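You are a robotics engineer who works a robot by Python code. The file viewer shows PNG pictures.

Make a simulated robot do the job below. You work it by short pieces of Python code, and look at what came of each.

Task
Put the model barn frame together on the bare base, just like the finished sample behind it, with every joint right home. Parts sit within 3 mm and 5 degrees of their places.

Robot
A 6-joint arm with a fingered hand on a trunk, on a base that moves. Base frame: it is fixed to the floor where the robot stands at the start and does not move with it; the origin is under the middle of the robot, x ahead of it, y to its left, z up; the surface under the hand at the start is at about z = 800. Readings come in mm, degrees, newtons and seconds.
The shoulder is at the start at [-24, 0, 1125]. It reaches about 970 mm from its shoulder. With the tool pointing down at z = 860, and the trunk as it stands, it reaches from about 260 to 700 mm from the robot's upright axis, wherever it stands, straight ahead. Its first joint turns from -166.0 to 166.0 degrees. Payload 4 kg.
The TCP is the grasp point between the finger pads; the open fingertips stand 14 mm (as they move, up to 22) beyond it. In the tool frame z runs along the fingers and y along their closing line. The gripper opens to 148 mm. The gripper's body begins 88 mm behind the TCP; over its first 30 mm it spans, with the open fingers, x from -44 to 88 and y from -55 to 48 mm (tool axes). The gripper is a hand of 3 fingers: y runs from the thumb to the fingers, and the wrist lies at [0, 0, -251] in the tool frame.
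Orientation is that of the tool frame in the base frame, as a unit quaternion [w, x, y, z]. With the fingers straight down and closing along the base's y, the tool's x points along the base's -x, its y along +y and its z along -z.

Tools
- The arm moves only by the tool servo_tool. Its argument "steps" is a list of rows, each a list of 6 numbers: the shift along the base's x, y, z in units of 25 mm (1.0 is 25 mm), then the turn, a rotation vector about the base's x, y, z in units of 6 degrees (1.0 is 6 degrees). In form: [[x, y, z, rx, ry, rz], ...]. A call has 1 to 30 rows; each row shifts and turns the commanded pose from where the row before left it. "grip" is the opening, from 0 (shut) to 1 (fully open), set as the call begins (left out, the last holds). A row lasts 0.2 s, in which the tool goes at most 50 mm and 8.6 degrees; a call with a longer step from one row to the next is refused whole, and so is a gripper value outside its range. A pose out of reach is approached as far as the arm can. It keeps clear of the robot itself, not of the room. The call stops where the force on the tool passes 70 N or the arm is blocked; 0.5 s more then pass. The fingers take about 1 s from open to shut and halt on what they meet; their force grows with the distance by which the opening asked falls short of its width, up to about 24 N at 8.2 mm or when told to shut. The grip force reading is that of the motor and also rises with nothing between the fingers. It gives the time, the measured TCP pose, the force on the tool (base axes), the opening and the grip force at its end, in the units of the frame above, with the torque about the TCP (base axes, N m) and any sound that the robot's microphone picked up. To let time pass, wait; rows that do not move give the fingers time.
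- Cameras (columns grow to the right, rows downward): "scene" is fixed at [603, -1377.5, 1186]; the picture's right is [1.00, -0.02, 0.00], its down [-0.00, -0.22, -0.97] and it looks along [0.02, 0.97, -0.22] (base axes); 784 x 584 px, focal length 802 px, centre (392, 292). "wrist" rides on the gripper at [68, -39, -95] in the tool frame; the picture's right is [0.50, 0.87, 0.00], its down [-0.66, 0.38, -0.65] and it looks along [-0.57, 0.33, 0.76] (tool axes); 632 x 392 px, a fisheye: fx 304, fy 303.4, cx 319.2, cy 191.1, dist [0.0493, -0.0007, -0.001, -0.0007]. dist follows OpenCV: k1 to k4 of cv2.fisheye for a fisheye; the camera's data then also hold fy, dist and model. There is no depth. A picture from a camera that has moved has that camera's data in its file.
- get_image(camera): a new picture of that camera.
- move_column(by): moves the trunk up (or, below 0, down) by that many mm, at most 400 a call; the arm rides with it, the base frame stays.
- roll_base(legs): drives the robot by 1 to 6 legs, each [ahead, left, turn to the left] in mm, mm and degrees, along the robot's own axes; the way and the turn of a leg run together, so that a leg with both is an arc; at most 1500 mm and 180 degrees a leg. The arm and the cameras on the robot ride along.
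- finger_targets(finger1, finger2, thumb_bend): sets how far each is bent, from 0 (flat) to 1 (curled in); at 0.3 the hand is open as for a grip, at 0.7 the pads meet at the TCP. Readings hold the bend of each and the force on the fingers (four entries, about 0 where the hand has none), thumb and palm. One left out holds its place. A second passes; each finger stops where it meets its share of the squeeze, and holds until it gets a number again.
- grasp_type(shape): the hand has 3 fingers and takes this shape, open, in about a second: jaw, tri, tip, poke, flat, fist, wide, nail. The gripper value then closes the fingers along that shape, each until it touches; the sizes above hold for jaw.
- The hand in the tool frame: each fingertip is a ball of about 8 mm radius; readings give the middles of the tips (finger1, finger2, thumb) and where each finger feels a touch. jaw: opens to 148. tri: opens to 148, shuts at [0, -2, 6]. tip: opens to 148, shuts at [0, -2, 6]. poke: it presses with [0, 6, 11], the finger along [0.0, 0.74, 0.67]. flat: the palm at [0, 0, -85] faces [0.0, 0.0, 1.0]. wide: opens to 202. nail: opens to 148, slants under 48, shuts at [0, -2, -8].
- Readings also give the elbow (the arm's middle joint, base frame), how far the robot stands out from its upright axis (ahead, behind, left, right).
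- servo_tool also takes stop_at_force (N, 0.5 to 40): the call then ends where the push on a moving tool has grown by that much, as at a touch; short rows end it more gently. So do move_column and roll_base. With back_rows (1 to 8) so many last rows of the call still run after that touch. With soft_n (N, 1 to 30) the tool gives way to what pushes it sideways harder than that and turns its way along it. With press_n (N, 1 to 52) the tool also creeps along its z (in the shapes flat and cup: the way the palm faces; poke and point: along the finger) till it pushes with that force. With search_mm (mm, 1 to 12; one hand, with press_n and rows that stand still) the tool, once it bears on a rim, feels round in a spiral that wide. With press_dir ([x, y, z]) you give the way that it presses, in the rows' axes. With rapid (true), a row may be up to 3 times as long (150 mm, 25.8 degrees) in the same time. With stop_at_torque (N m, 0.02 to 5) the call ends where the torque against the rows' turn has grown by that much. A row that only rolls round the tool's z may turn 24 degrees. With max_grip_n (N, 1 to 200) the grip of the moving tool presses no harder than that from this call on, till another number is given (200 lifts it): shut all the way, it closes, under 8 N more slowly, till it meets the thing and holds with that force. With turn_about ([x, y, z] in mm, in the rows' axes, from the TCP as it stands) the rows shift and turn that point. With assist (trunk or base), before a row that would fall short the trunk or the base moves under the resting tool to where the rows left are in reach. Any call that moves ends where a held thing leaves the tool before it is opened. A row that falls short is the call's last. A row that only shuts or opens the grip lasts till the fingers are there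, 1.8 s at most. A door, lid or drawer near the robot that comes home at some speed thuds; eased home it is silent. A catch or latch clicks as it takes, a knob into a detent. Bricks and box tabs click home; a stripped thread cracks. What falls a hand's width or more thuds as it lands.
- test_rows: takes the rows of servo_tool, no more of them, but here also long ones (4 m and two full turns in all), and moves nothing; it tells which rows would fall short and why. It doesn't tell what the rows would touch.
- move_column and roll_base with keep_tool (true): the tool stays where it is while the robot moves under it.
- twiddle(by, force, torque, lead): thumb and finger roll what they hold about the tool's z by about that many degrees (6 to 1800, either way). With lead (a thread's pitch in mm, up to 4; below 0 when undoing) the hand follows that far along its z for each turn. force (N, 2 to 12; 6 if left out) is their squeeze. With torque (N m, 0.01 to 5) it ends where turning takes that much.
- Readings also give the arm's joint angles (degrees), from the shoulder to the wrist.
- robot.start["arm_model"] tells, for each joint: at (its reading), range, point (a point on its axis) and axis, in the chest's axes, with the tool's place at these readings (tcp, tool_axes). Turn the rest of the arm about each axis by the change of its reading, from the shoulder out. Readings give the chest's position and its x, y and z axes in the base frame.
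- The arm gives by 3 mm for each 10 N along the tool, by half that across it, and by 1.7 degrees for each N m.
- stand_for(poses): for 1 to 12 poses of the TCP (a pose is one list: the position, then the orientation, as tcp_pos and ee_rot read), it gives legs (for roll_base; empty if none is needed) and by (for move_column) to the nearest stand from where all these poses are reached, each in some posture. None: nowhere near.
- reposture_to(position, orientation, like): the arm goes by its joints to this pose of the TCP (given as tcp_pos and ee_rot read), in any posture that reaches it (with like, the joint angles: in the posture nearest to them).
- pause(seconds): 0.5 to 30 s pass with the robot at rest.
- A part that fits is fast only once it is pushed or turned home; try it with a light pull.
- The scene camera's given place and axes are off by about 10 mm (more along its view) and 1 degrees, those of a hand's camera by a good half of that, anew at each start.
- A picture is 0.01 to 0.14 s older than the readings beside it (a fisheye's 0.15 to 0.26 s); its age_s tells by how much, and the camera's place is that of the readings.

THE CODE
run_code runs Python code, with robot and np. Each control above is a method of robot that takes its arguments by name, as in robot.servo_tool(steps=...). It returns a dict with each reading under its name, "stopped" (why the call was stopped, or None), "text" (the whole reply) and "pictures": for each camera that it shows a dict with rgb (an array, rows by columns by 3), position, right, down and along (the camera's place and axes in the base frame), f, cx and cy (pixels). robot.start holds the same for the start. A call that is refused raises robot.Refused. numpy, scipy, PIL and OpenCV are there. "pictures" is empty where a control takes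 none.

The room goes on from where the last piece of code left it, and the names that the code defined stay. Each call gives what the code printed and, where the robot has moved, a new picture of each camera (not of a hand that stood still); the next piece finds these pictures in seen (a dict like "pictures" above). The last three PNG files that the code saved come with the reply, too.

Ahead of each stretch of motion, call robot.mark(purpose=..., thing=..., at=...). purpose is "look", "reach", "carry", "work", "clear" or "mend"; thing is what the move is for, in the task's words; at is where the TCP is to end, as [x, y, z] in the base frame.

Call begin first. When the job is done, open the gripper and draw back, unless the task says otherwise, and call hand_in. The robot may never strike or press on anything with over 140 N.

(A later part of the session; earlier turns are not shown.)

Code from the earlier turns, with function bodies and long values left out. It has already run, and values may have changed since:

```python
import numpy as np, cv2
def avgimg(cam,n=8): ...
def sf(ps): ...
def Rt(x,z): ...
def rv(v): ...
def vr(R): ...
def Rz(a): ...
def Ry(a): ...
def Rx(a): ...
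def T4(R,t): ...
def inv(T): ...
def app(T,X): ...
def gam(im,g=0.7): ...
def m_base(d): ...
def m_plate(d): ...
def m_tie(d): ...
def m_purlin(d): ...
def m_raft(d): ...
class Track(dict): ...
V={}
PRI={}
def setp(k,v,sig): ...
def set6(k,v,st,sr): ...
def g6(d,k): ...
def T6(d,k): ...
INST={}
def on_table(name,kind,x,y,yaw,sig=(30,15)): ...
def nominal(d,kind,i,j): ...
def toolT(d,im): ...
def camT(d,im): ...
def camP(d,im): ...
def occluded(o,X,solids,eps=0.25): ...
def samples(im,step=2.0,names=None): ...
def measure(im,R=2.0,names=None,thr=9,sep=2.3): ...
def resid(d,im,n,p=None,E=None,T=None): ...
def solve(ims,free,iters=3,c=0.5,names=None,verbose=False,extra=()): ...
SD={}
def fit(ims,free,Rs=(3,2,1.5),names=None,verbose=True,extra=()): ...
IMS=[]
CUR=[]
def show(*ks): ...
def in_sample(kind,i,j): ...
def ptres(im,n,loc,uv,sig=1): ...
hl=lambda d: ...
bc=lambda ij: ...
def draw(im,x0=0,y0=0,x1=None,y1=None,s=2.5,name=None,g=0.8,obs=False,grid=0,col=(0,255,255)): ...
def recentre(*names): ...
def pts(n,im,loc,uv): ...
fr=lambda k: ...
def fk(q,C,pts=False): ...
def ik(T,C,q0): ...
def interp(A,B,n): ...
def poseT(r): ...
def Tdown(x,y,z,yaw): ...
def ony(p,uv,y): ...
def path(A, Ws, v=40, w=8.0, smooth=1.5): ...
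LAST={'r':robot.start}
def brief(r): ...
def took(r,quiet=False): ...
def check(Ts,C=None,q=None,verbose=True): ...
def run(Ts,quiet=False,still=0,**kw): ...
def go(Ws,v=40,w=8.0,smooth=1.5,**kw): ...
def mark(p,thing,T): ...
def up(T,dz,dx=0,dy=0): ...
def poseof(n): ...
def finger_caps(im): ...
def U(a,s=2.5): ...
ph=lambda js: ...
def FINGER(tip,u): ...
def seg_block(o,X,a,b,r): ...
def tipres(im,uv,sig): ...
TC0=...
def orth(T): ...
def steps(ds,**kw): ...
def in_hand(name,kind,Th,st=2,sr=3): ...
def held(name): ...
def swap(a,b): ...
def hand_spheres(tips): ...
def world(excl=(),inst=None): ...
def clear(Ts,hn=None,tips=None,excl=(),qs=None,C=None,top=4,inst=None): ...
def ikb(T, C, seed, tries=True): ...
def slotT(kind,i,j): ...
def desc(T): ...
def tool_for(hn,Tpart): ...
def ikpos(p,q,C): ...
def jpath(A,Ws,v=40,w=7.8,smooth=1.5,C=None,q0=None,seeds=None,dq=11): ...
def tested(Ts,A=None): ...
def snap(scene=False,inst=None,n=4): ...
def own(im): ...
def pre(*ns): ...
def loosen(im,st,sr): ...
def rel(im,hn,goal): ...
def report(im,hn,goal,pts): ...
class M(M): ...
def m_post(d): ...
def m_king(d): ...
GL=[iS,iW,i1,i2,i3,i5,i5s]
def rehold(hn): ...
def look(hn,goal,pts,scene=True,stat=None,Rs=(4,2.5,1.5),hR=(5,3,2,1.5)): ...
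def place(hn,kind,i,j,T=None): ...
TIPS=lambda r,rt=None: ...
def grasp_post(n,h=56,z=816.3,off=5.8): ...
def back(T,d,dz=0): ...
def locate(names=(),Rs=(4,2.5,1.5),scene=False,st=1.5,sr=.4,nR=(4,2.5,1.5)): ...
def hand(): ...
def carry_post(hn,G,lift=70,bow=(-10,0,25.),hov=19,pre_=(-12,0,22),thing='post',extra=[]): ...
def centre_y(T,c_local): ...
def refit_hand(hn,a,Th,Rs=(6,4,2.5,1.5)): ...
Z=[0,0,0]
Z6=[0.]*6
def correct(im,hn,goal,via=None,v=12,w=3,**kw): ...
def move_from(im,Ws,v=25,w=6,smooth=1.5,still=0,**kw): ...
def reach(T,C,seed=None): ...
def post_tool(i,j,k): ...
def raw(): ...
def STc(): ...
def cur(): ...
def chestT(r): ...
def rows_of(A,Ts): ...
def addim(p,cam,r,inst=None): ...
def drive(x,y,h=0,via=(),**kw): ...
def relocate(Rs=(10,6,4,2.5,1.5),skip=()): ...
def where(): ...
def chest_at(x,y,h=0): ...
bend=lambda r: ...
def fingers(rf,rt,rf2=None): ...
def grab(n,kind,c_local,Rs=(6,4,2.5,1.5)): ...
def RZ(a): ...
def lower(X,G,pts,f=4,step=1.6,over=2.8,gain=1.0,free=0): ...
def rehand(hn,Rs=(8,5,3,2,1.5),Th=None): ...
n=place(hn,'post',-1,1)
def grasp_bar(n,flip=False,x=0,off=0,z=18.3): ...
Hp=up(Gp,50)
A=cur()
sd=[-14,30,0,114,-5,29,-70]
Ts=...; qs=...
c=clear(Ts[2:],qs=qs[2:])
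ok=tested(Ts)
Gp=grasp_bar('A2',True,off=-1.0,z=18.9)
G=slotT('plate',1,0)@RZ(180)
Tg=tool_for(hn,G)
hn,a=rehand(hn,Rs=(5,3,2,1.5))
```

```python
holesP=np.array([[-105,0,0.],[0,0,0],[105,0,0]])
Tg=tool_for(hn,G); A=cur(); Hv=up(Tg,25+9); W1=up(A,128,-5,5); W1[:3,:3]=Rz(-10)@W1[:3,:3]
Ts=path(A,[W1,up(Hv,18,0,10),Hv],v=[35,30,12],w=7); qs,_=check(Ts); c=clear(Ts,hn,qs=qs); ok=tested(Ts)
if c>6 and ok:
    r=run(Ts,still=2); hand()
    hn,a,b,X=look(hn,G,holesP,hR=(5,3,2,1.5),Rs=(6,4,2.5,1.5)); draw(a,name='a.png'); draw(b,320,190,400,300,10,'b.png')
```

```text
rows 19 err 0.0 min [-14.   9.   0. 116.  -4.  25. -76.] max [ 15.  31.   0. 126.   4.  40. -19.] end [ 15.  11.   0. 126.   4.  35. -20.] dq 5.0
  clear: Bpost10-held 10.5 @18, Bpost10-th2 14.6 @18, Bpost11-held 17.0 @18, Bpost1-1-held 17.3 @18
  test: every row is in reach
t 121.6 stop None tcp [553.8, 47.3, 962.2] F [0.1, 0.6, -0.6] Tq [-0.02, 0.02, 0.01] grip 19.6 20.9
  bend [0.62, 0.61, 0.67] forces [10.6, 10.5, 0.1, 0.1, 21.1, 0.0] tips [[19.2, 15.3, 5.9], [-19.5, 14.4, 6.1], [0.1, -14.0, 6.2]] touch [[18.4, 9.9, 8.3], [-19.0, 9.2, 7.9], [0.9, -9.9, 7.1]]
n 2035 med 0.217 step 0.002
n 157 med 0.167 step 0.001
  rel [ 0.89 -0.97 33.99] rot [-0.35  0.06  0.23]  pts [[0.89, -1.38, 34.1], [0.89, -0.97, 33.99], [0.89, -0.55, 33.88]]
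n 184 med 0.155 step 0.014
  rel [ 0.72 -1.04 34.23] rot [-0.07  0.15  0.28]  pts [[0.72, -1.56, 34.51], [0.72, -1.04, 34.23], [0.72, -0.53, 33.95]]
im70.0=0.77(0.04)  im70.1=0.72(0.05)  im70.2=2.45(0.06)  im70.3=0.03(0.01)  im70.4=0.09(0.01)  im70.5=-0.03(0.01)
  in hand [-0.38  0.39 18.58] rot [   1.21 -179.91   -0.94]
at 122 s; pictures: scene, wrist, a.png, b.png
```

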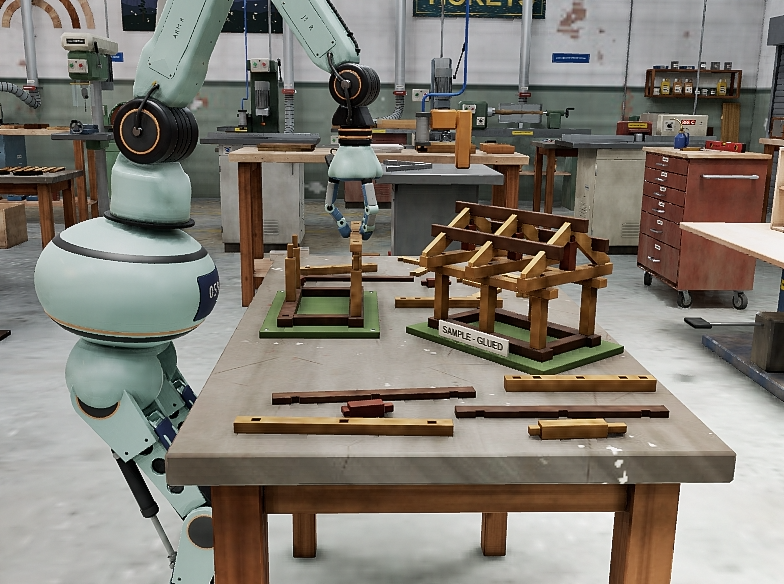

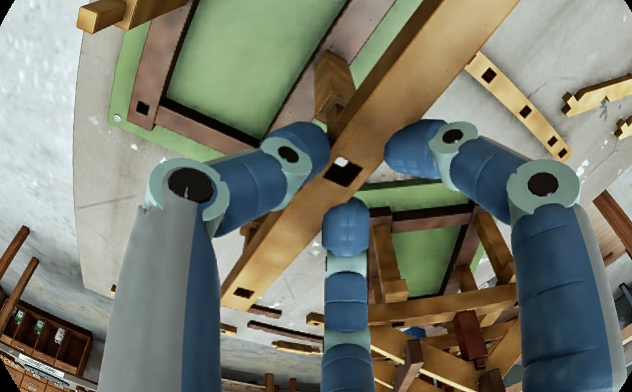

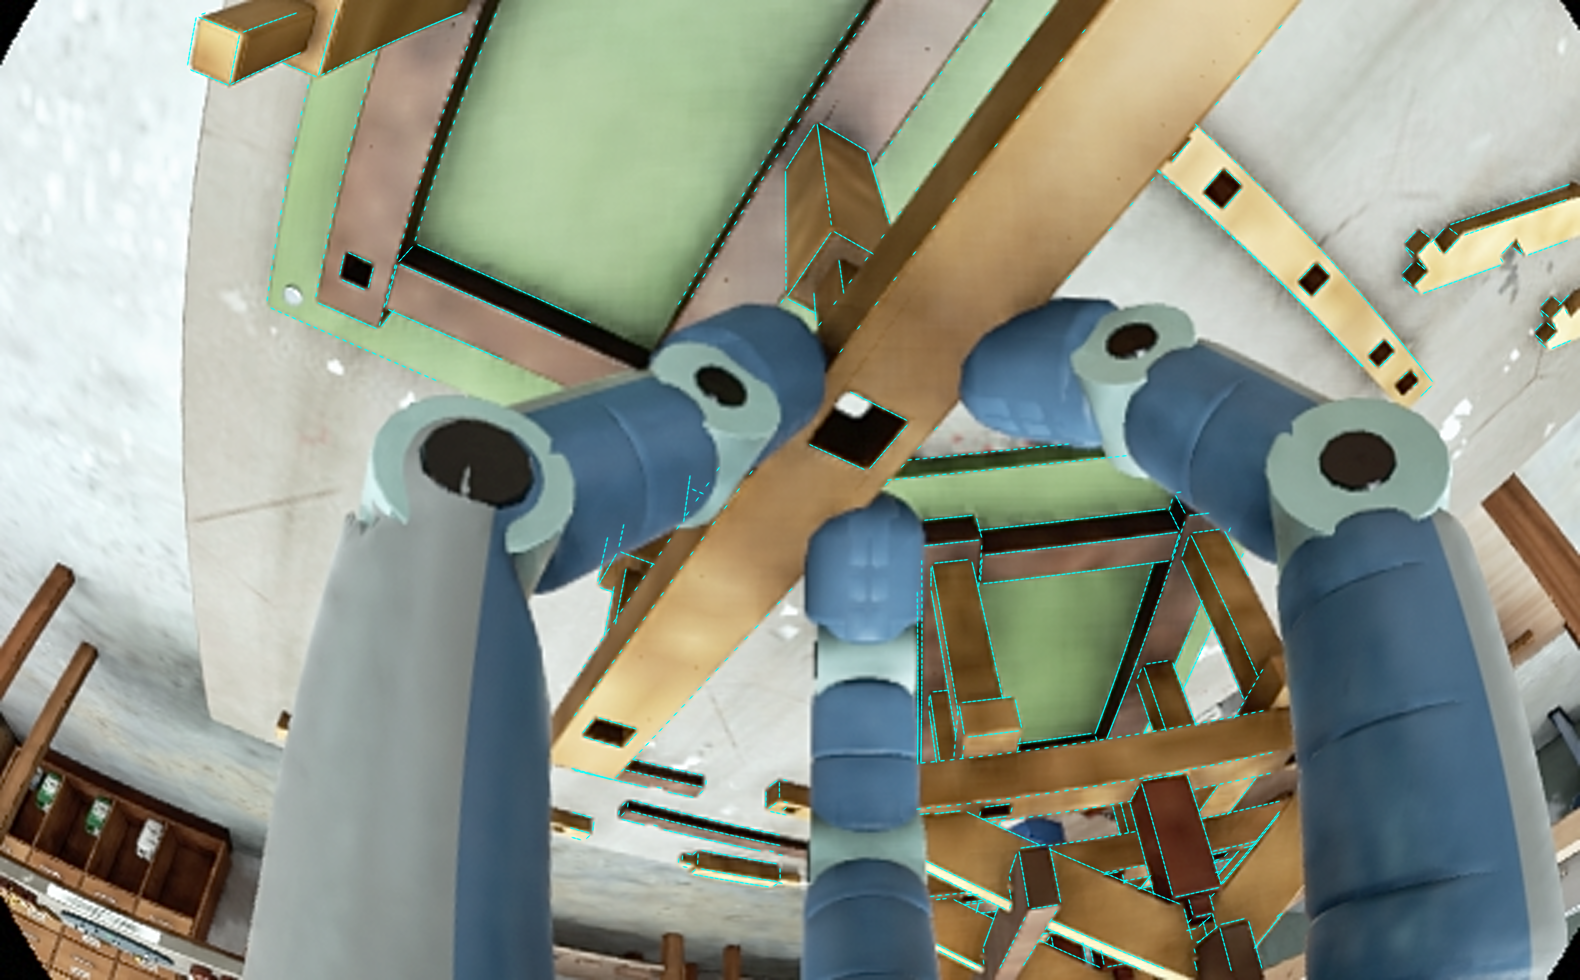

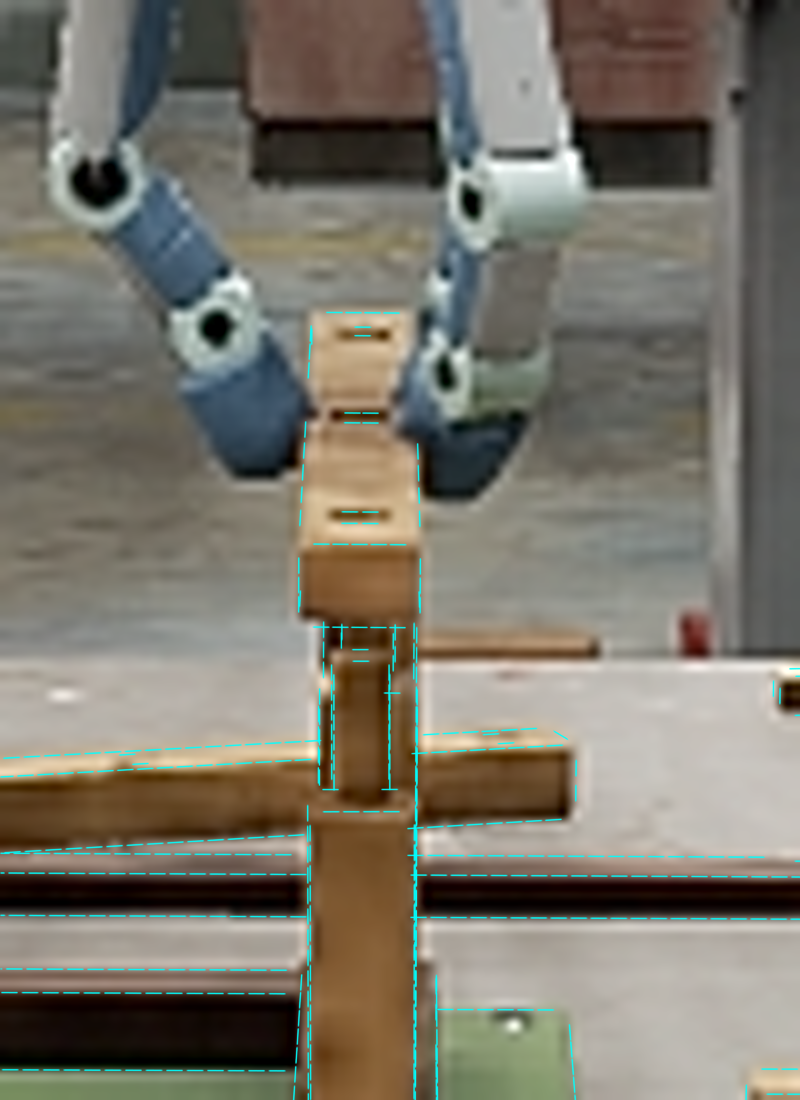

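```python
def pin(n):
    for i,s in((2,.05),(3,.04),(4,.04)): V[f'{n}.{i}']=0; PRI[f'{n}.{i}']=(0,s)
    for i in(0,1): PRI[f'{n}.{i}']=(0,.5)
    PRI[f'{n}.5']=(0,1.5)
BP=[n for n in CUR if n.startswith('Bpost')]
for n in BP: pin(n)
use=[im for im in IMS if im['cam']=='wrist' and 'obs' in im and im['id'] in(19,22,26,28,31,41,45,47,48,50,52,56,60,62,66,70)]
ids={'im%d'%im['id'] for im in use}
fit(use,lambda k:k.split('.')[0] in ids or k.split('.')[0] in BP,Rs=(2,1.5),names=BP+['base'])
for n in BP: print(n,g6(V,n),[round(SD[f'{n}.{i}'],2) for i in(0,1,5)])
def best_goal(G,posts,pts):
    # goal shifted and turned so that its holes best meet the tenons as they stand
    tops=np.array([app(inv(G),app(poseof(n),[0,0,100])) for n in posts]); tops=tops[np.argsort(tops[:,0])]; e=(tops-pts)[:,:2]
    yaw=(e[-1,1]-e[0,1])/(pts[-1,0]-pts[0,0]); ey=e[:,1]-yaw*pts[:,0]
    t=[(e[:,0].max()+e[:,0].min())/2,(ey.max()+ey.min())/2,0]; print('  tenons',e.round(2).tolist())
    return G@T4(Rz(np.degrees(yaw)),t)
G0=slotT('plate',1,0)@RZ(180); G=best_goal(G0,['Bpost1-1','Bpost10','Bpost11'],holesP)
fit([a,b],pre(hn),Rs=(1.5,),names=[hn]); X=report(a,hn,G,holesP)
r=correct(a,hn,up(G,27.5))
hn,a,b,X=look(hn,G,holesP)
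```

```text
n 11952 med 0.184 step 0.106
Bpost1-1 [-0.21  0.17 -0.    0.   -0.01  1.27] [np.float64(0.05), np.float64(0.07), np.float64(0.26)]
Bpost11 [-0.08  0.14 -0.08  0.03  0.01 -1.34] [np.float64(0.04), np.float64(0.03), np.float64(0.23)]
Bpost10 [ 0.19 -0.04 -0.03 -0.    0.01 -0.03] [np.float64(0.04), np.float64(0.04), np.float64(0.19)]
Bpost-10 [ 0.33 -0.05 -0.02 -0.    0.   -1.29] [np.float64(0.06), np.float64(0.1), np.float64(0.29)]
Bpost-11 [ 0.34  0.33  0.02 -0.01  0.    0.26] [np.float64(0.08), np.float64(0.1), np.float64(0.59)]
  tenons [[-0.08, -0.06], [0.03, 0.21], [-0.16, -0.23]]
n 184 med 0.154 step 0.011
  rel [ 0.8  -1.17 34.29] rot [-0.18  0.12  0.35]  pts [[0.8, -1.8, 34.5], [0.8, -1.17, 34.29], [0.8, -0.53, 34.08]]
t 122.5 stop None tcp [555.4, 49.8, 953.9] F [0.2, -0.6, -0.4] Tq [0.01, 0.01, 0.03] grip 19.6 21.2
n 1996 med 0.206 step 0.004
n 157 med 0.147 step 0.001
  rel [ 0.02  0.85 27.13] rot [ 0.11  0.   -0.21]  pts [[0.02, 1.24, 27.13], [0.02, 0.85, 27.13], [0.02, 0.47, 27.13]]
n 187 med 0.175 step 0.016
  rel [ 0.01  0.8  27.14] rot [-0.13 -0.   -0.24]  pts [[0.01, 1.24, 27.14], [0.01, 0.8, 27.14], [0.01, 0.37, 27.15]]
im72.0=0.16(0.03)  im72.1=0.46(0.05)  im72.2=0.90(0.05)  im72.3=0.04(0.01)  im72.4=-0.00(0.01)  im72.5=-0.03(0.01)
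  in hand [-0.58  0.43 18.85] rot [   1.32 -179.99   -1.77]
at 123 s; pictures: scene, wrist
```

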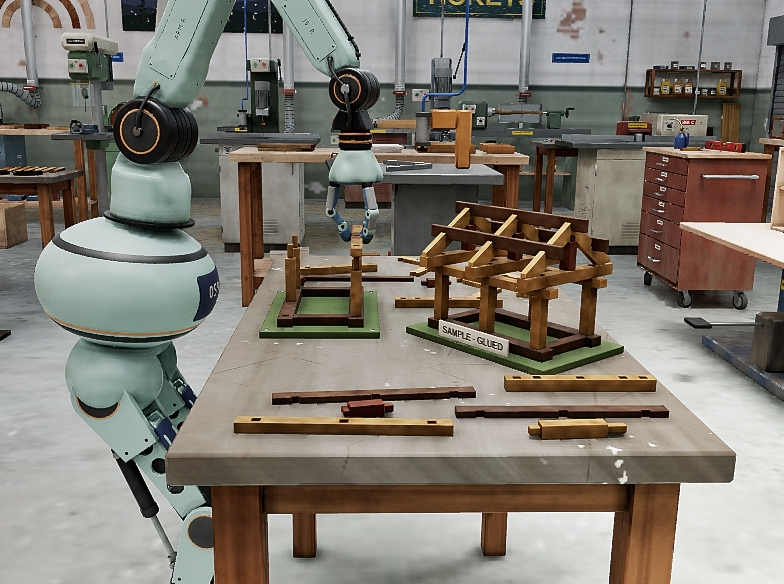

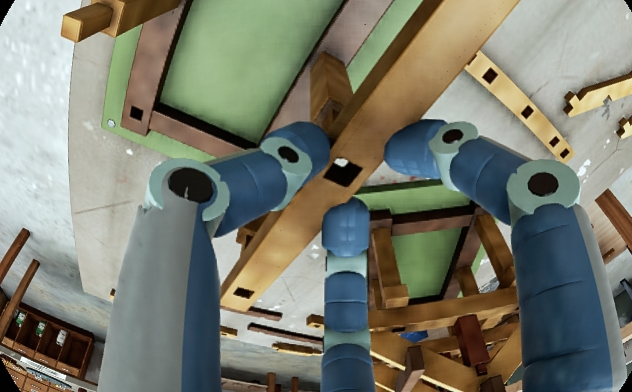

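```python
for i in (31,33,35,37,39,41,43,45,52,54,56,60,62,64,66,70,72):
    im=[m for m in IMS if m['id']==i and m['cam']=='wrist'][0]; T=toolT(V,im); r=im['r']; s=im['stand']
    S=np.eye(4) if not s else STc(); Tr=S@poseT(r); Tc=S@orth(im['T0'])@inv(TC0); Tf=fk(r['joint angles'],S@T4(np.array(r['chest axes']).T,r['chest position']))
    print(i,r['time_s'],T[:3,3],'read',Tr[:3,3]-T[:3,3],'cam',Tc[:3,3]-T[:3,3],'fk',Tf[:3,3]-T[:3,3],r['joint angles'])
```

```text
31 57.2 [551.15 -52.8  895.25] read [-0.35 -0.9  -1.05] cam [-0.02 -0.49  0.48] fk [-1.    0.2  -0.42] [8.4, 58.8, 0.0, 124.8, -8.2, -101.1, 89.7]
33 57.6 [550.27 -54.39 895.1 ] read [ 0.03 -0.41 -0.3 ] cam [-0.03  0.41  0.3 ] fk [-0.49  0.59  0.82] [8.6, 58.7, 0.0, 124.9, -8.4, -101.2, 89.7]
35 59.0 [549.49 -55.21 894.06] read [ 0.31 -0.59  0.04] cam [-0.31  0.59 -0.04] fk [-0.19  0.17  0.33] [8.8, 58.9, 0.0, 124.8, -8.6, -101.2, 89.6]
37 59.9 [548.67 -54.52 894.93] read [-0.57  0.02  0.27] cam [ 0.57 -0.02 -0.27] fk [0.21 0.84 0.04] [8.6, 58.8, 0.0, 125.0, -8.4, -101.3, 89.7]
39 61.0 [549.26 -52.54 894.01] read [ 0.44 -0.26 -0.21] cam [-0.44  0.26  0.21] fk [-0.99 -0.45  0.56] [8.5, 58.8, 0.0, 125.1, -8.3, -101.3, 89.7]
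41 61.9 [551.17 -53.08 894.59] read [ 0.43 -1.32  1.51] cam [ 0.13 -0.24 -0.75] fk [0.08 0.36 1.19] [8.4, 58.7, 0.0, 124.7, -8.2, -101.0, 89.7]
43 64.8 [549.83 -54.7  881.29] read [ 0.47 -0.3   0.21] cam [-0.47  0.3  -0.21] fk [0.56 0.52 0.59] [8.6, 61.0, 0.0, 123.2, -8.4, -101.8, 89.6]
45 66.0 [550.33 -54.84 880.27] read [ 0.07 -0.26  0.93] cam [-0.91  0.32  0.57] fk [ 0.05 -0.04  1.56] [8.7, 61.0, 0.0, 123.2, -8.5, -101.8, 89.6]
52 87.7 [436.92  52.42 913.12] read [-0.66  0.52  0.81] cam [-0.74 -0.35  1.67] fk [-0.02  0.16  0.73] [-22.4, 48.4, 0.0, 125.9, -51.6, 80.6, -95.5]
54 90.9 [435.83  52.01 892.75] read [ 0.83 -0.07 -0.02] cam [-0.83  0.07  0.02] fk [0.38 0.48 0.94] [-22.3, 51.8, 0.0, 124.3, -52.0, 79.6, -94.0]
56 91.9 [436.49  52.55 892.17] read [ 0.18 -0.62  0.26] cam [-1.53 -0.53  0.41] fk [-0.18  0.02  1.09] [-22.3, 51.8, 0.0, 124.3, -52.0, 79.5, -94.0]
60 103.7 [435.36 156.56 901.94] read [-0.17 -0.32  1.59] cam [-0.21 -0.28  1.91] fk [-0.45 -0.1   0.39] [-41.7, 59.4, 0.0, 118.1, -46.1, 91.4, -87.4]
62 104.6 [437.13 157.97 895.03] read [-1.74 -0.73  0.7 ] cam [-1.68  0.56  0.91] fk [-1.39 -0.36  0.34] [-41.2, 60.2, 0.0, 116.8, -45.6, 91.2, -88.3]
64 107.8 [436.12 157.34 878.78] read [-0.43  0.19  1.04] cam [-1.81  0.54  2.02] fk [-0.37 -0.19  0.63] [-41.0, 62.7, 0.0, 115.2, -45.9, 90.6, -87.7]
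66 108.8 [436.46 157.39 878.78] read [-0.57  0.15  1.15] cam [-1.99  0.6   2.18] fk [-0.28 -0.1   0.98] [-41.0, 62.6, 0.0, 115.2, -45.9, 90.6, -87.7]
70 121.6 [553.13  48.47 960.49] read [-0.48 -1.79  2.24] cam [-0.64  0.06  2.31] fk [-0.56 -0.74  1.13] [15.0, 10.7, 0.0, 126.0, 3.6, 35.5, -20.8]
72 122.5 [554.93  49.47 953.49] read [-0.67 -0.29  0.94] cam [-0.26 -0.06  0.84] fk [-0.39 -0.76  1.08] [14.8, 11.5, 0.0, 126.4, 3.9, 33.8, -20.4]
at 123 s; pictures: none, as the robot has not moved
```

```python
STAT=[]
def nudge(a,hn,G,dz,gain=1.0,tilt=True,**kw):
    # small correction of the held part toward G (dz above it), about the part's own origin
    P=INST[hn][1](V,a); X=inv(G)@P; w=vr(X[:3,:3]); w=w*(1-gain)
    if not tilt: w[:2]=vr(X[:3,:3])[:2]
    Xn=T4(rv(w),[X[0,3]*(1-gain),X[1,3]*(1-gain),dz]); Tt=toolT(V,a); B=G@Xn@inv(held(hn))
    n=max(1,int(np.ceil(np.linalg.norm(B[:3,3]-Tt[:3,3])/6)),int(np.ceil(np.linalg.norm(vr(B[:3,:3]@Tt[:3,:3].T))/2)))
    r=took(robot.servo_tool(steps=rows_of(Tt,interp(Tt,B,n))+[Z6]*2,**kw)); STAT.append((Tt,B)); return r
def stat(a):
    Tt,B=STAT[-1][:2]; T=toolT(V,a); print('  cmd',B[:3,3]-Tt[:3,3],vr(B[:3,:3]@Tt[:3,:3].T),'err',T[:3,3]-B[:3,3],vr(T[:3,:3]@B[:3,:3].T),LAST['r']['joint angles'])
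r=nudge(a,hn,G,26.6,gain=.8,tilt=False)
hn,a,b,X=look(hn,G,holesP); stat(a)
```

```text
t 123.2 stop None tcp [555.2, 49.8, 954.0] F [-0.3, -1.0, -0.2] Tq [-0.05, 0.02, 0.02] grip 19.6 20.9
n 1984 med 0.195 step 0.003
n 155 med 0.144 step 0.002
  rel [-0.16  0.85 27.18] rot [ 0.17  0.01 -0.2 ]  pts [[-0.16, 1.21, 27.19], [-0.16, 0.85, 27.18], [-0.16, 0.48, 27.16]]
n 185 med 0.171 step 0.015
  rel [-0.17  0.8  27.2 ] rot [-0.03  0.01 -0.22]  pts [[-0.17, 1.2, 27.21], [-0.17, 0.8, 27.2], [-0.17, 0.39, 27.18]]
im74.0=0.24(0.03)  im74.1=0.62(0.05)  im74.2=0.96(0.05)  im74.3=0.04(0.01)  im74.4=-0.00(0.01)  im74.5=-0.03(0.01)
  in hand [-0.5   0.42 18.78] rot [   1.31 -179.98   -1.61]
  cmd [-0.65 -0.01 -0.54] [0.   0.   0.19] err [0.65 0.11 0.53] [-0.    0.01 -0.18] [14.8, 11.5, 0.0, 126.4, 3.9, 33.8, -20.4]
at 123 s; pictures: scene, wrist
```

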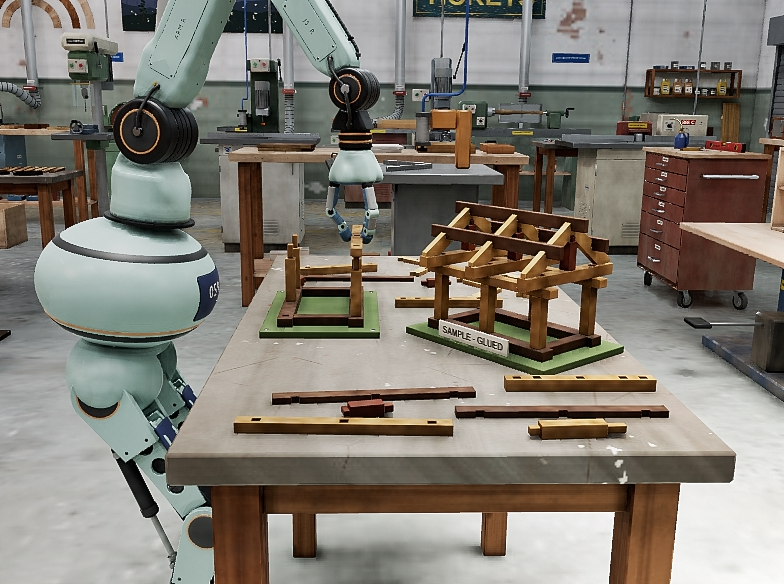

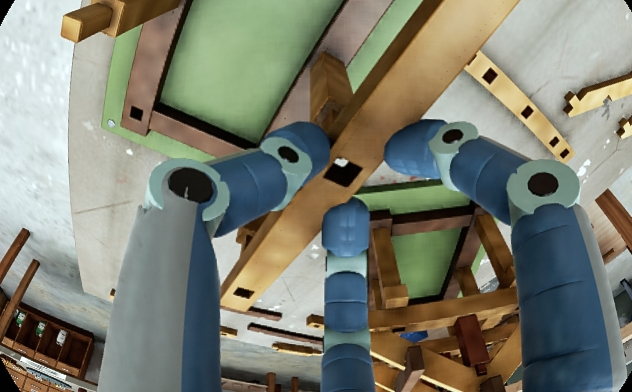

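```python
mark('work','wall plate',tool_for(hn,G))
r=steps([[-.15,0,-1,0,0,.05]]+[[0,0,-1.3]]*4+[Z,Z],stop_at_force=2.5)
hn,a,b,X=look(hn,G,holesP); hand(); print(r['joint angles'])
draw(a,200,20,470,330,4,'a.png'); draw(b,320,190,400,300,10,'b.png');
```

```text
t 124.8 stop None tcp [556.1, 50.7, 948.1] F [-0.1, 0.1, -0.8] Tq [-0.04, 0.0, -0.03] grip 19.6 21.3
n 1933 med 0.195 step 0.003
n 155 med 0.127 step 0.001
  rel [-1.24  0.52 20.02] rot [ 0.14 -0.01 -0.17]  pts [[-1.24, 0.83, 20.0], [-1.24, 0.52, 20.02], [-1.24, 0.21, 20.04]]
n 186 med 0.15 step 0.003
  rel [-1.32  0.45 20.13] rot [ 0.11  0.02 -0.17]  pts [[-1.32, 0.77, 20.16], [-1.32, 0.45, 20.13], [-1.32, 0.13, 20.1]]
im76.0=0.95(0.03)  im76.1=0.12(0.05)  im76.2=2.09(0.05)  im76.3=0.07(0.01)  im76.4=0.03(0.01)  im76.5=-0.07(0.01)
  in hand [-0.4   0.38 18.66] rot [   1.25 -179.98   -1.39]
  bend [0.62, 0.62, 0.67] forces [10.8, 10.6, 0.1, 0.1, 21.2, 0.0] tips [[19.2, 15.3, 5.9], [-19.5, 14.4, 6.1], [0.1, -14.0, 6.2]] touch [[19.5, 10.3, 8.4], [-19.4, 9.5, 8.3], [-1.1, -11.0, 7.1]]
[14.6, 12.4, 0.0, 126.7, 4.0, 32.6, -20.3]
at 125 s; pictures: scene, wrist, a.png, b.png
```

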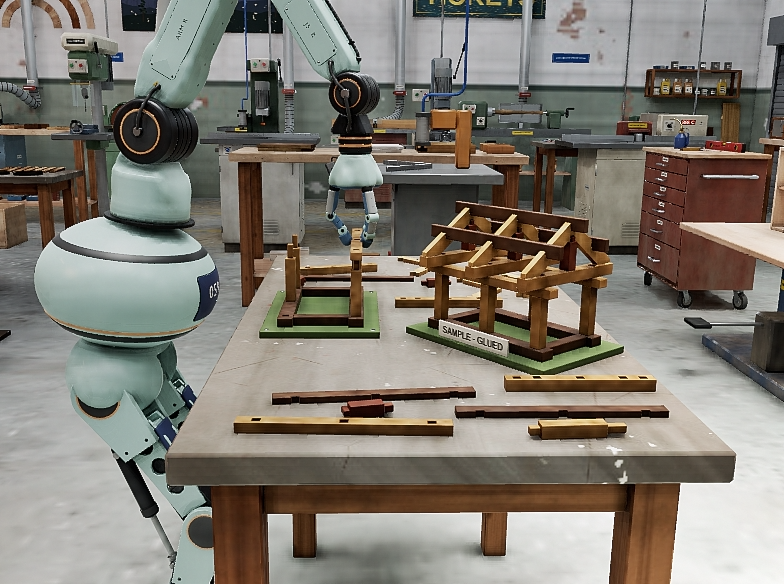

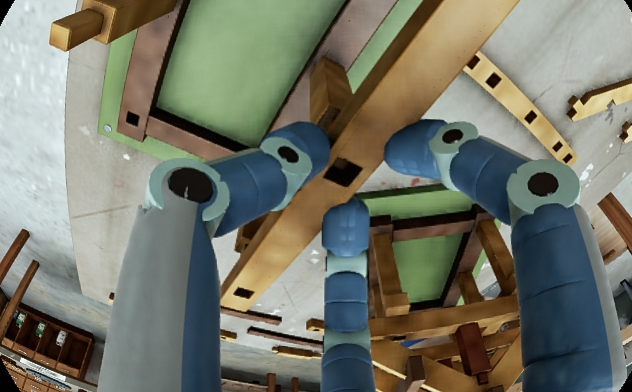

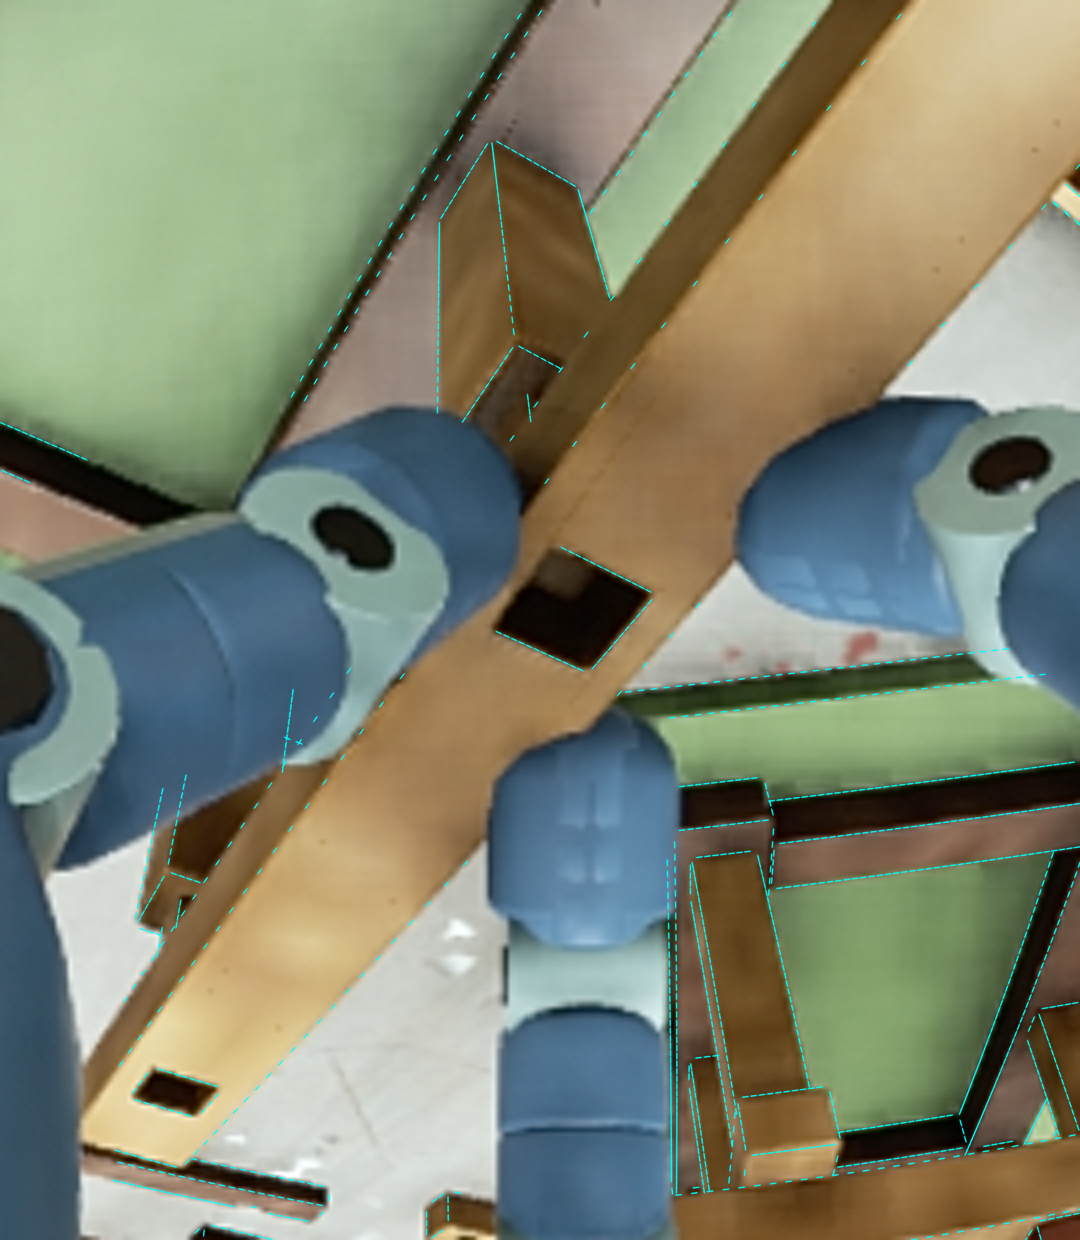

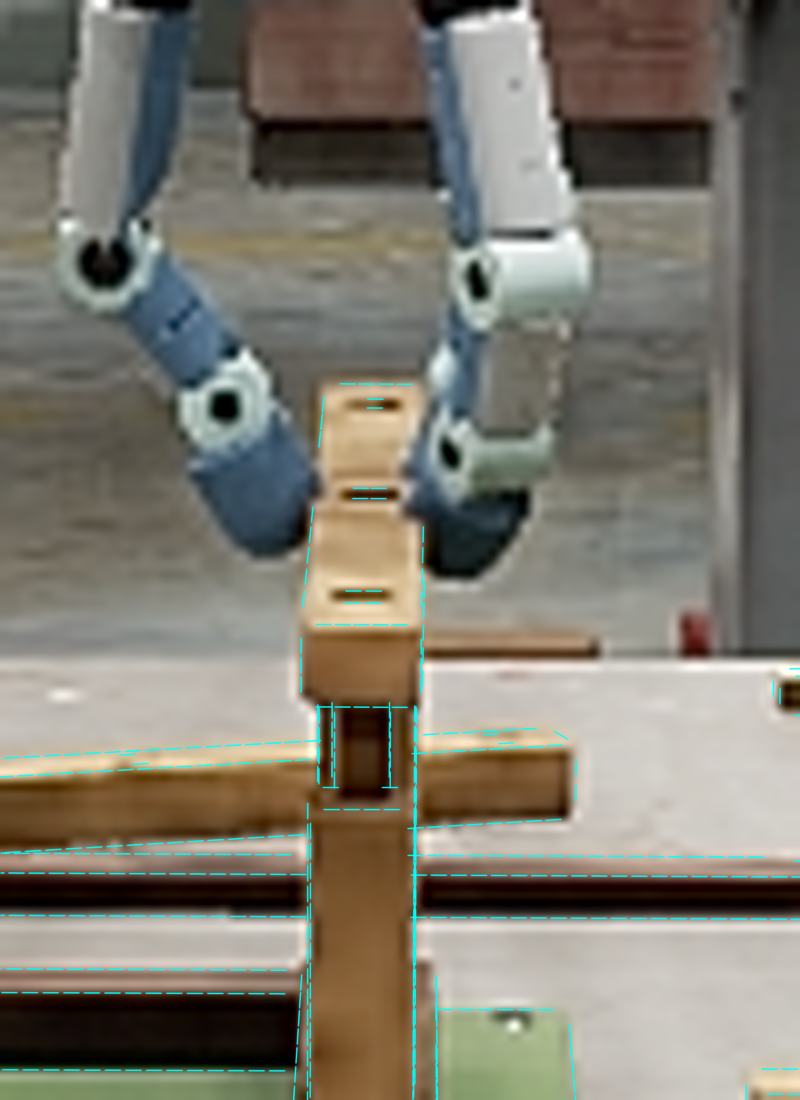

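```python
r=lower(X,G,holesP,f=5,step=2.0,over=3.5,free=1)
hn,a,b,X=look(hn,G,holesP); hand()
```

```text
t 128.0 stop stopped in row 13: the force on the tool changed by as much as was asked; the commanded pose now lies on the row's line, as far along as the tool got tcp [553.6, 48.4, 926.7] F [0.7, -0.4, 2.7] Tq [0.03, -0.03, 0.01] grip 24.4 12.5
n 2043 med 0.193 step 0.002
n 124 med 0.123 step 0.025
  rel [-0.27 -0.78 -0.02] rot [ 2.88 -0.02  0.66]  pts [[-0.26, -1.99, -0.08], [-0.27, -0.78, -0.02], [-0.27, 0.43, 0.04]]
n 161 med 0.131 step 0.01
  rel [-0.21 -0.74 -0.11] rot [ 2.85 -0.06  0.65]  pts [[-0.2, -1.92, -0.24], [-0.21, -0.74, -0.11], [-0.22, 0.45, 0.03]]
im78.0=0.83(0.03)  im78.1=1.02(0.04)  im78.2=1.37(0.03)  im78.3=-0.02(0.01)  im78.4=0.03(0.01)  im78.5=-0.00(0.01)
  in hand [ 0.04  0.46 19.13] rot [  0.08 179.9   -2.93]
  bend [0.58, 0.59, 0.68] forces [6.6, 6.4, 0.0, 0.0, 12.9, 0.1] tips [[26.3, 13.6, 5.9], [-24.7, 14.3, 6.4], [-0.7, -15.1, 7.9]] touch [[25.7, 10.3, 8.1], [-24.9, 10.0, 9.3], [-0.3, -9.6, 8.3]]
at 128 s; pictures: scene, wrist
```

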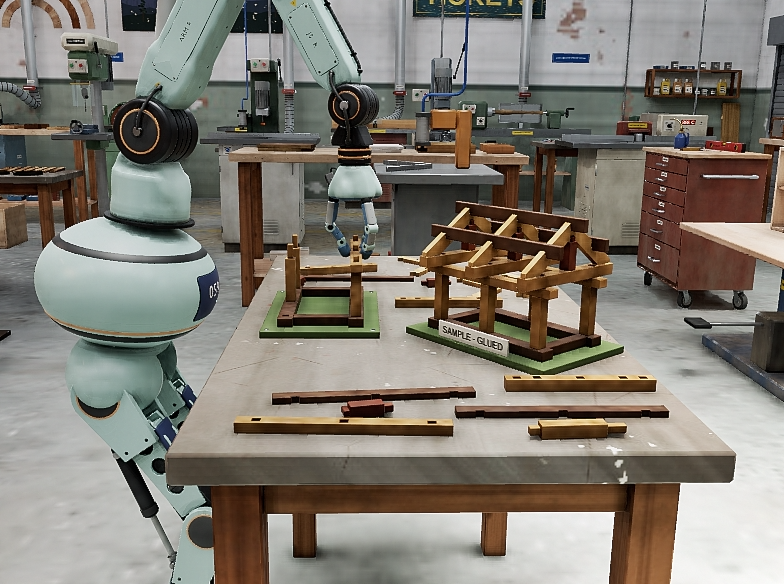

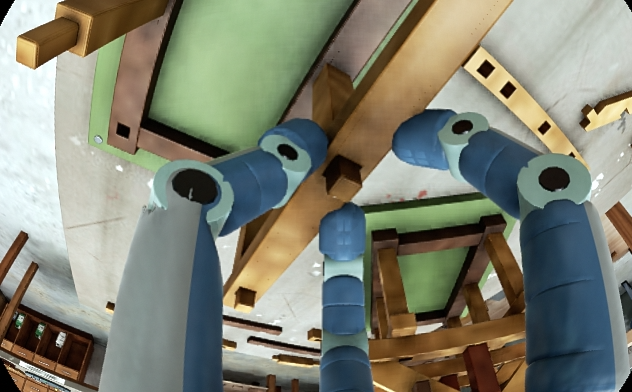

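```python
A=cur(); W=up(A,85,-30,-10); W[:3,:3]=Rz(-50)@W[:3,:3]; mark('clear','wall plate',W)
r=fingers(42,26)
def place(hn,kind,i,j,flip=0,sig=(1.2,1.0)):
    n=f'B{kind}{i}{j}'; set6(n,np.zeros(6),*sig)
    INST[n]=(kind,lambda d,im=None: INST['base'][1](d)@nominal(d,kind,i,j)@T6(d,n)); swap(hn,n); return n
n=place(hn,'plate',1,0); a=locate([n]); draw(a,name='a.png')
Ts=path(A,[up(A,30),W],v=[20,35]); qs,_=check(Ts); c=clear(Ts[1:],qs=qs[1:]); r=run(Ts)
mark('reach','post',up(cur(),0,22,-415))
r=drive(225,-270); steps([Z],quiet=True) if False else None
a=relocate(); draw(a,name='b.png'); print(where())
```

```text
t 128.9 stop None tcp [554.5, 48.4, 926.5] F [-0.3, 0.7, 0.5] Tq [-0.01, 0.0, 0.0] grip 48.0 0.0
  bend [0.5, 0.51, 0.6] forces [0.0, 0.0, 0.1, 0.1, 0.1, 0.0] tips [[38.2, 22.1, 6.7], [-37.7, 22.1, 5.4], [0.3, -27.9, 5.0]] touch None
n 2219 med 0.171 step 0.001
im80.0=1.25(0.02)  im80.1=0.52(0.03)  im80.2=0.85(0.03)  im80.3=0.10(0.01)  im80.4=-0.02(0.01)  im80.5=0.02(0.01)
n 170 med 0.125 step 0.004
Bplate10.0=0.36(0.20)  Bplate10.1=0.03(0.15)  Bplate10.2=0.00(0.28)  Bplate10.3=-1.28(0.35)  Bplate10.4=-0.07(0.11)  Bplate10.5=0.01(0.06)
rows 10 err 0.0 min [ 15.   1.   0. 127.   3.  30. -21.] max [ 18.  14.   0. 128.   4.  42.  28.] end [ 18.   1.   0. 128.   3.  42.  28.] dq 7.0
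  clear: Bplate10-f12 14.2 @0, Bpost10-th2 19.1 @0, Bpost1-1-f21 50.5 @0, Bpost11-f11 51.3 @0
t 131.4 stop None tcp [524.7, 39.4, 1013.9] F [0.4, -0.7, 0.3] Tq [0.03, 0.02, 0.01] grip 46.5 0.0
t 139.5 stop stopped in leg 1: the robot was blocked (the scanner: something stands in the base's way); the commanded pose is now the measured one tcp [547.0, -349.5, 1014.7] F [-0.2, -0.6, -0.2] Tq [-0.03, -0.03, -0.04] grip 46.5 0.0
  legs [[24.2, -414.5, 0.0]] at [226.1, -244.9, 0.6] dt 8.1 chest [170.6, -246.0, 1128.6]
n 780 med 0.12 step 0.001
n 781 med 0.121 step 0.025
st2.x=-0.80(0.84)  st2.y=1.28(1.35)  st2.z=-1.25(0.60)  st2.a=-0.05(0.20)  im81.0=0.01(0.70)  im81.1=-0.01(0.70)  im81.2=0.87(0.58)  im81.3=-0.15(0.07)  im81.4=-0.15(0.08)  im81.5=0.00(0.19)
(np.float64(224.79981432996215), np.float64(-245.17899572858767), np.float64(0.20134315024138733))
at 139 s; pictures: scene, wrist, a.png, b.png
```

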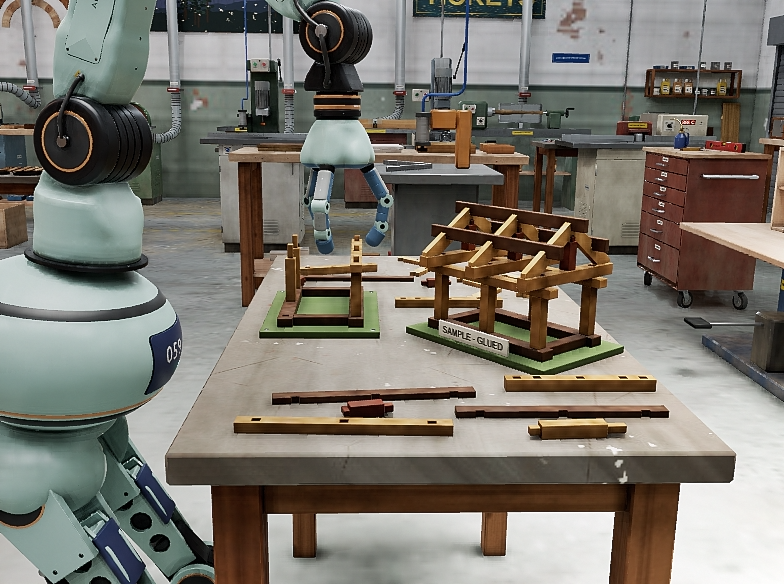

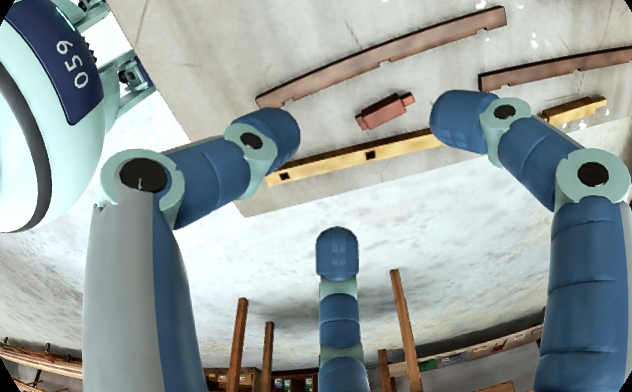

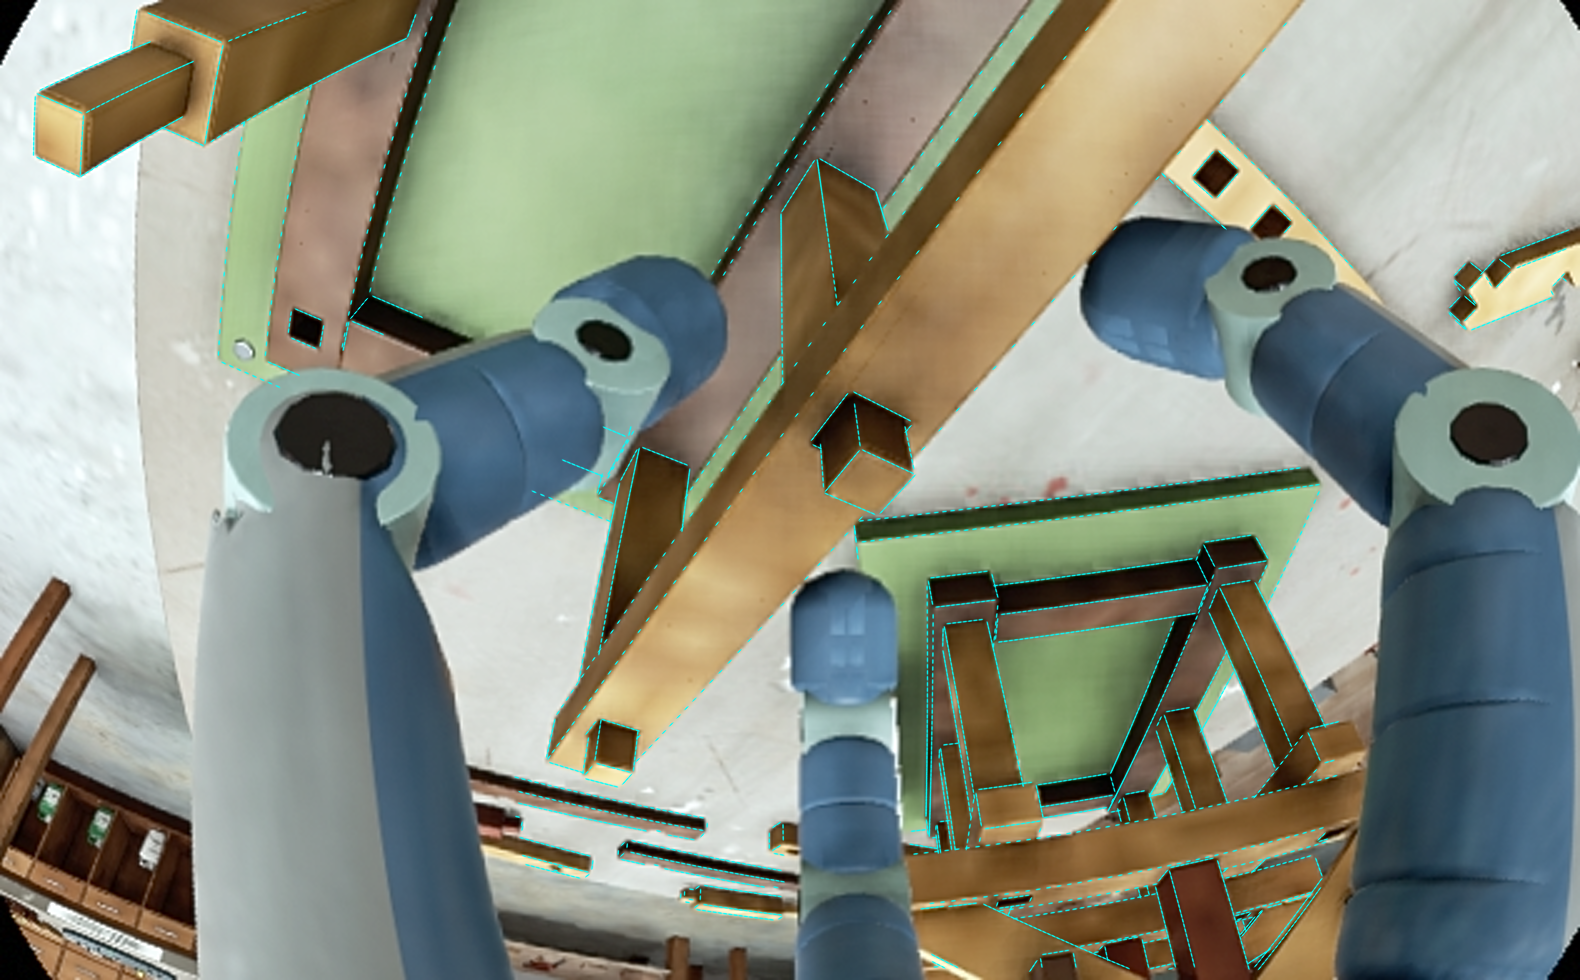

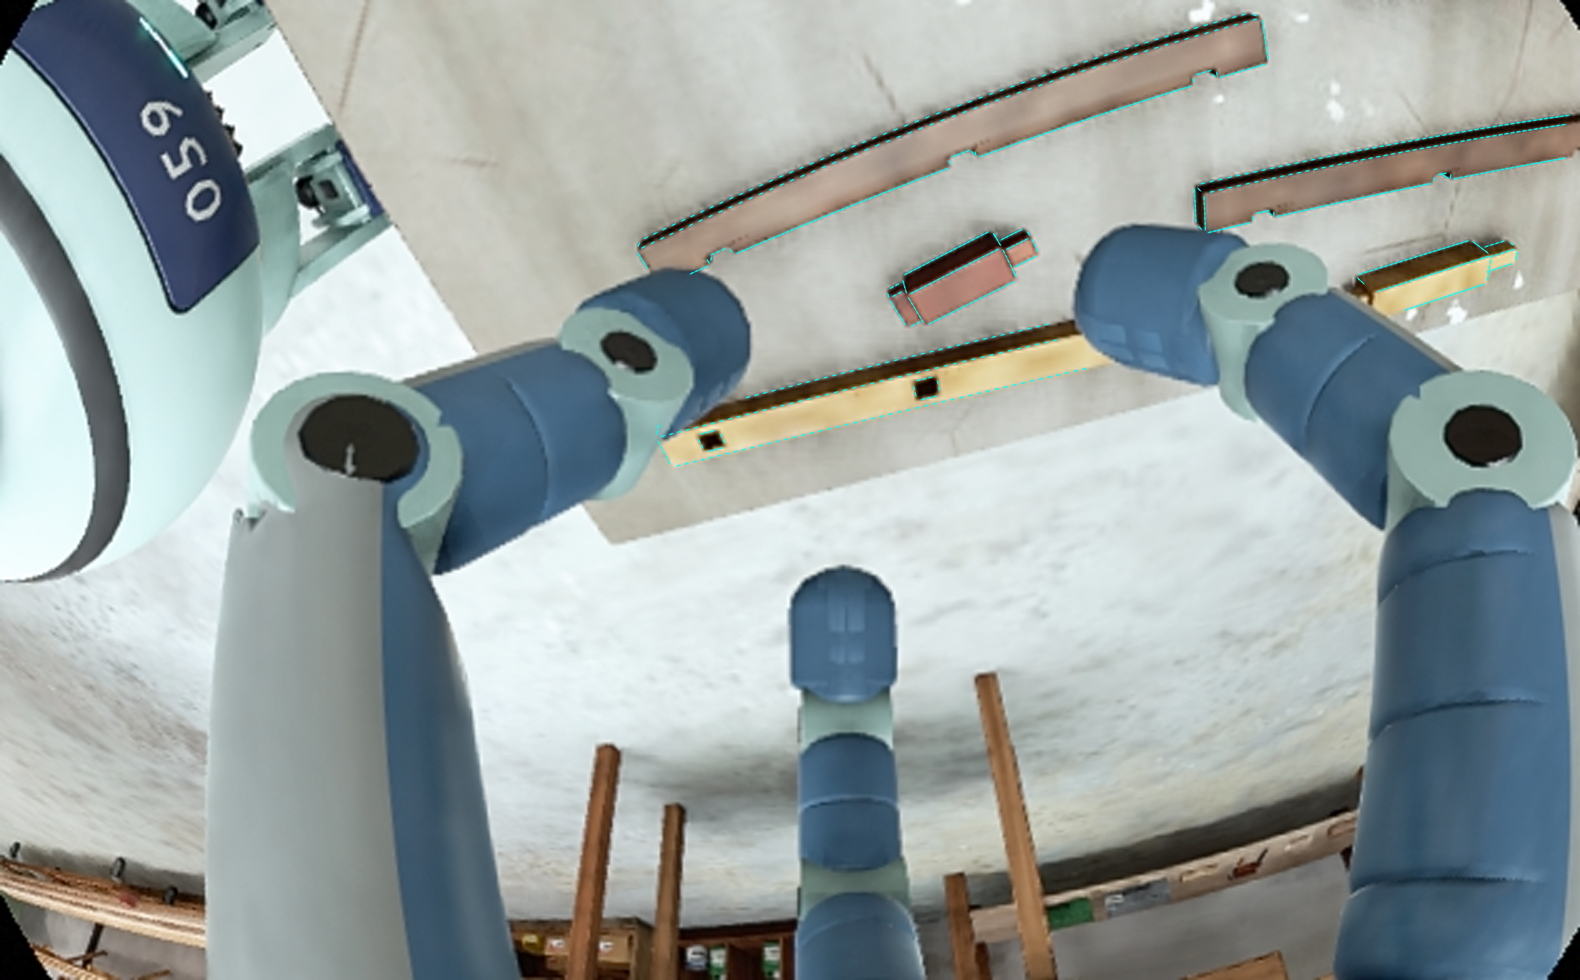

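```python
pin('Bplate10'); PRI['Bplate10.0']=(0,1);PRI['Bplate10.1']=(0,1)
GL.append(a)
Gp=grasp_post('P4',h=52,z=V['tz']+19,off=-1.0); Hp=up(Gp,50); print(reach(Hp,chestT(LAST['r'])),reach(Gp,chestT(LAST['r'])))
Ts,qs=jpath(cur(),[np.array([-20,-35,20.]),up(Hp,25,-5,0),Hp],v=[0,48,20]); c=clear(Ts,qs=qs); ok=tested(Ts+[Gp]); clear([Gp])
if ok and c>8:
    mark('reach','post',Gp); r=run(Ts,still=2); a=locate(['P4'],Rs=(6,4,2.5,1.5),nR=(6,4,2.5,1.5)); GL.append(a); draw(a,name='a.png')
```

```text
[[22, 61, 0, 47, 3, 65, 62]] [[21, 65, 0, 46, 3, 62, 62]]
  rows 11 min [19.  3.  0. 47.  3. 44. 29.] max [ 25.  61.   0. 126.   3.  66.  62.] end [22. 61.  0. 47.  3. 65. 62.]
  clear: P4-f22 37.9 @10, U2-th2 49.9 @10, table-f12 53.5 @10, T1-th1 110.0 @10
  test: every row is in reach
  clear: P4-f22 2.7 @0, table-f12 3.5 @0, U2-th1 9.1 @0, T1-th0 91.0 @0
t 142.1 stop None tcp [842.4, -497.4, 868.0] F [-0.1, -0.9, -0.3] Tq [-0.04, -0.06, 0.03] grip 46.5 0.0
n 322 med 0.181 step 0.029
im82.0=1.51(0.13)  im82.1=0.14(0.10)  im82.2=-0.54(0.24)  im82.3=0.09(0.07)  im82.4=0.07(0.06)  im82.5=-0.03(0.03)
n 265 med 0.255 step 0.014
P4.x=831.73(0.07)  P4.y=-496.30(0.05)  P4.a=5.22(0.07)
at 142 s; pictures: scene, wrist, a.png
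```

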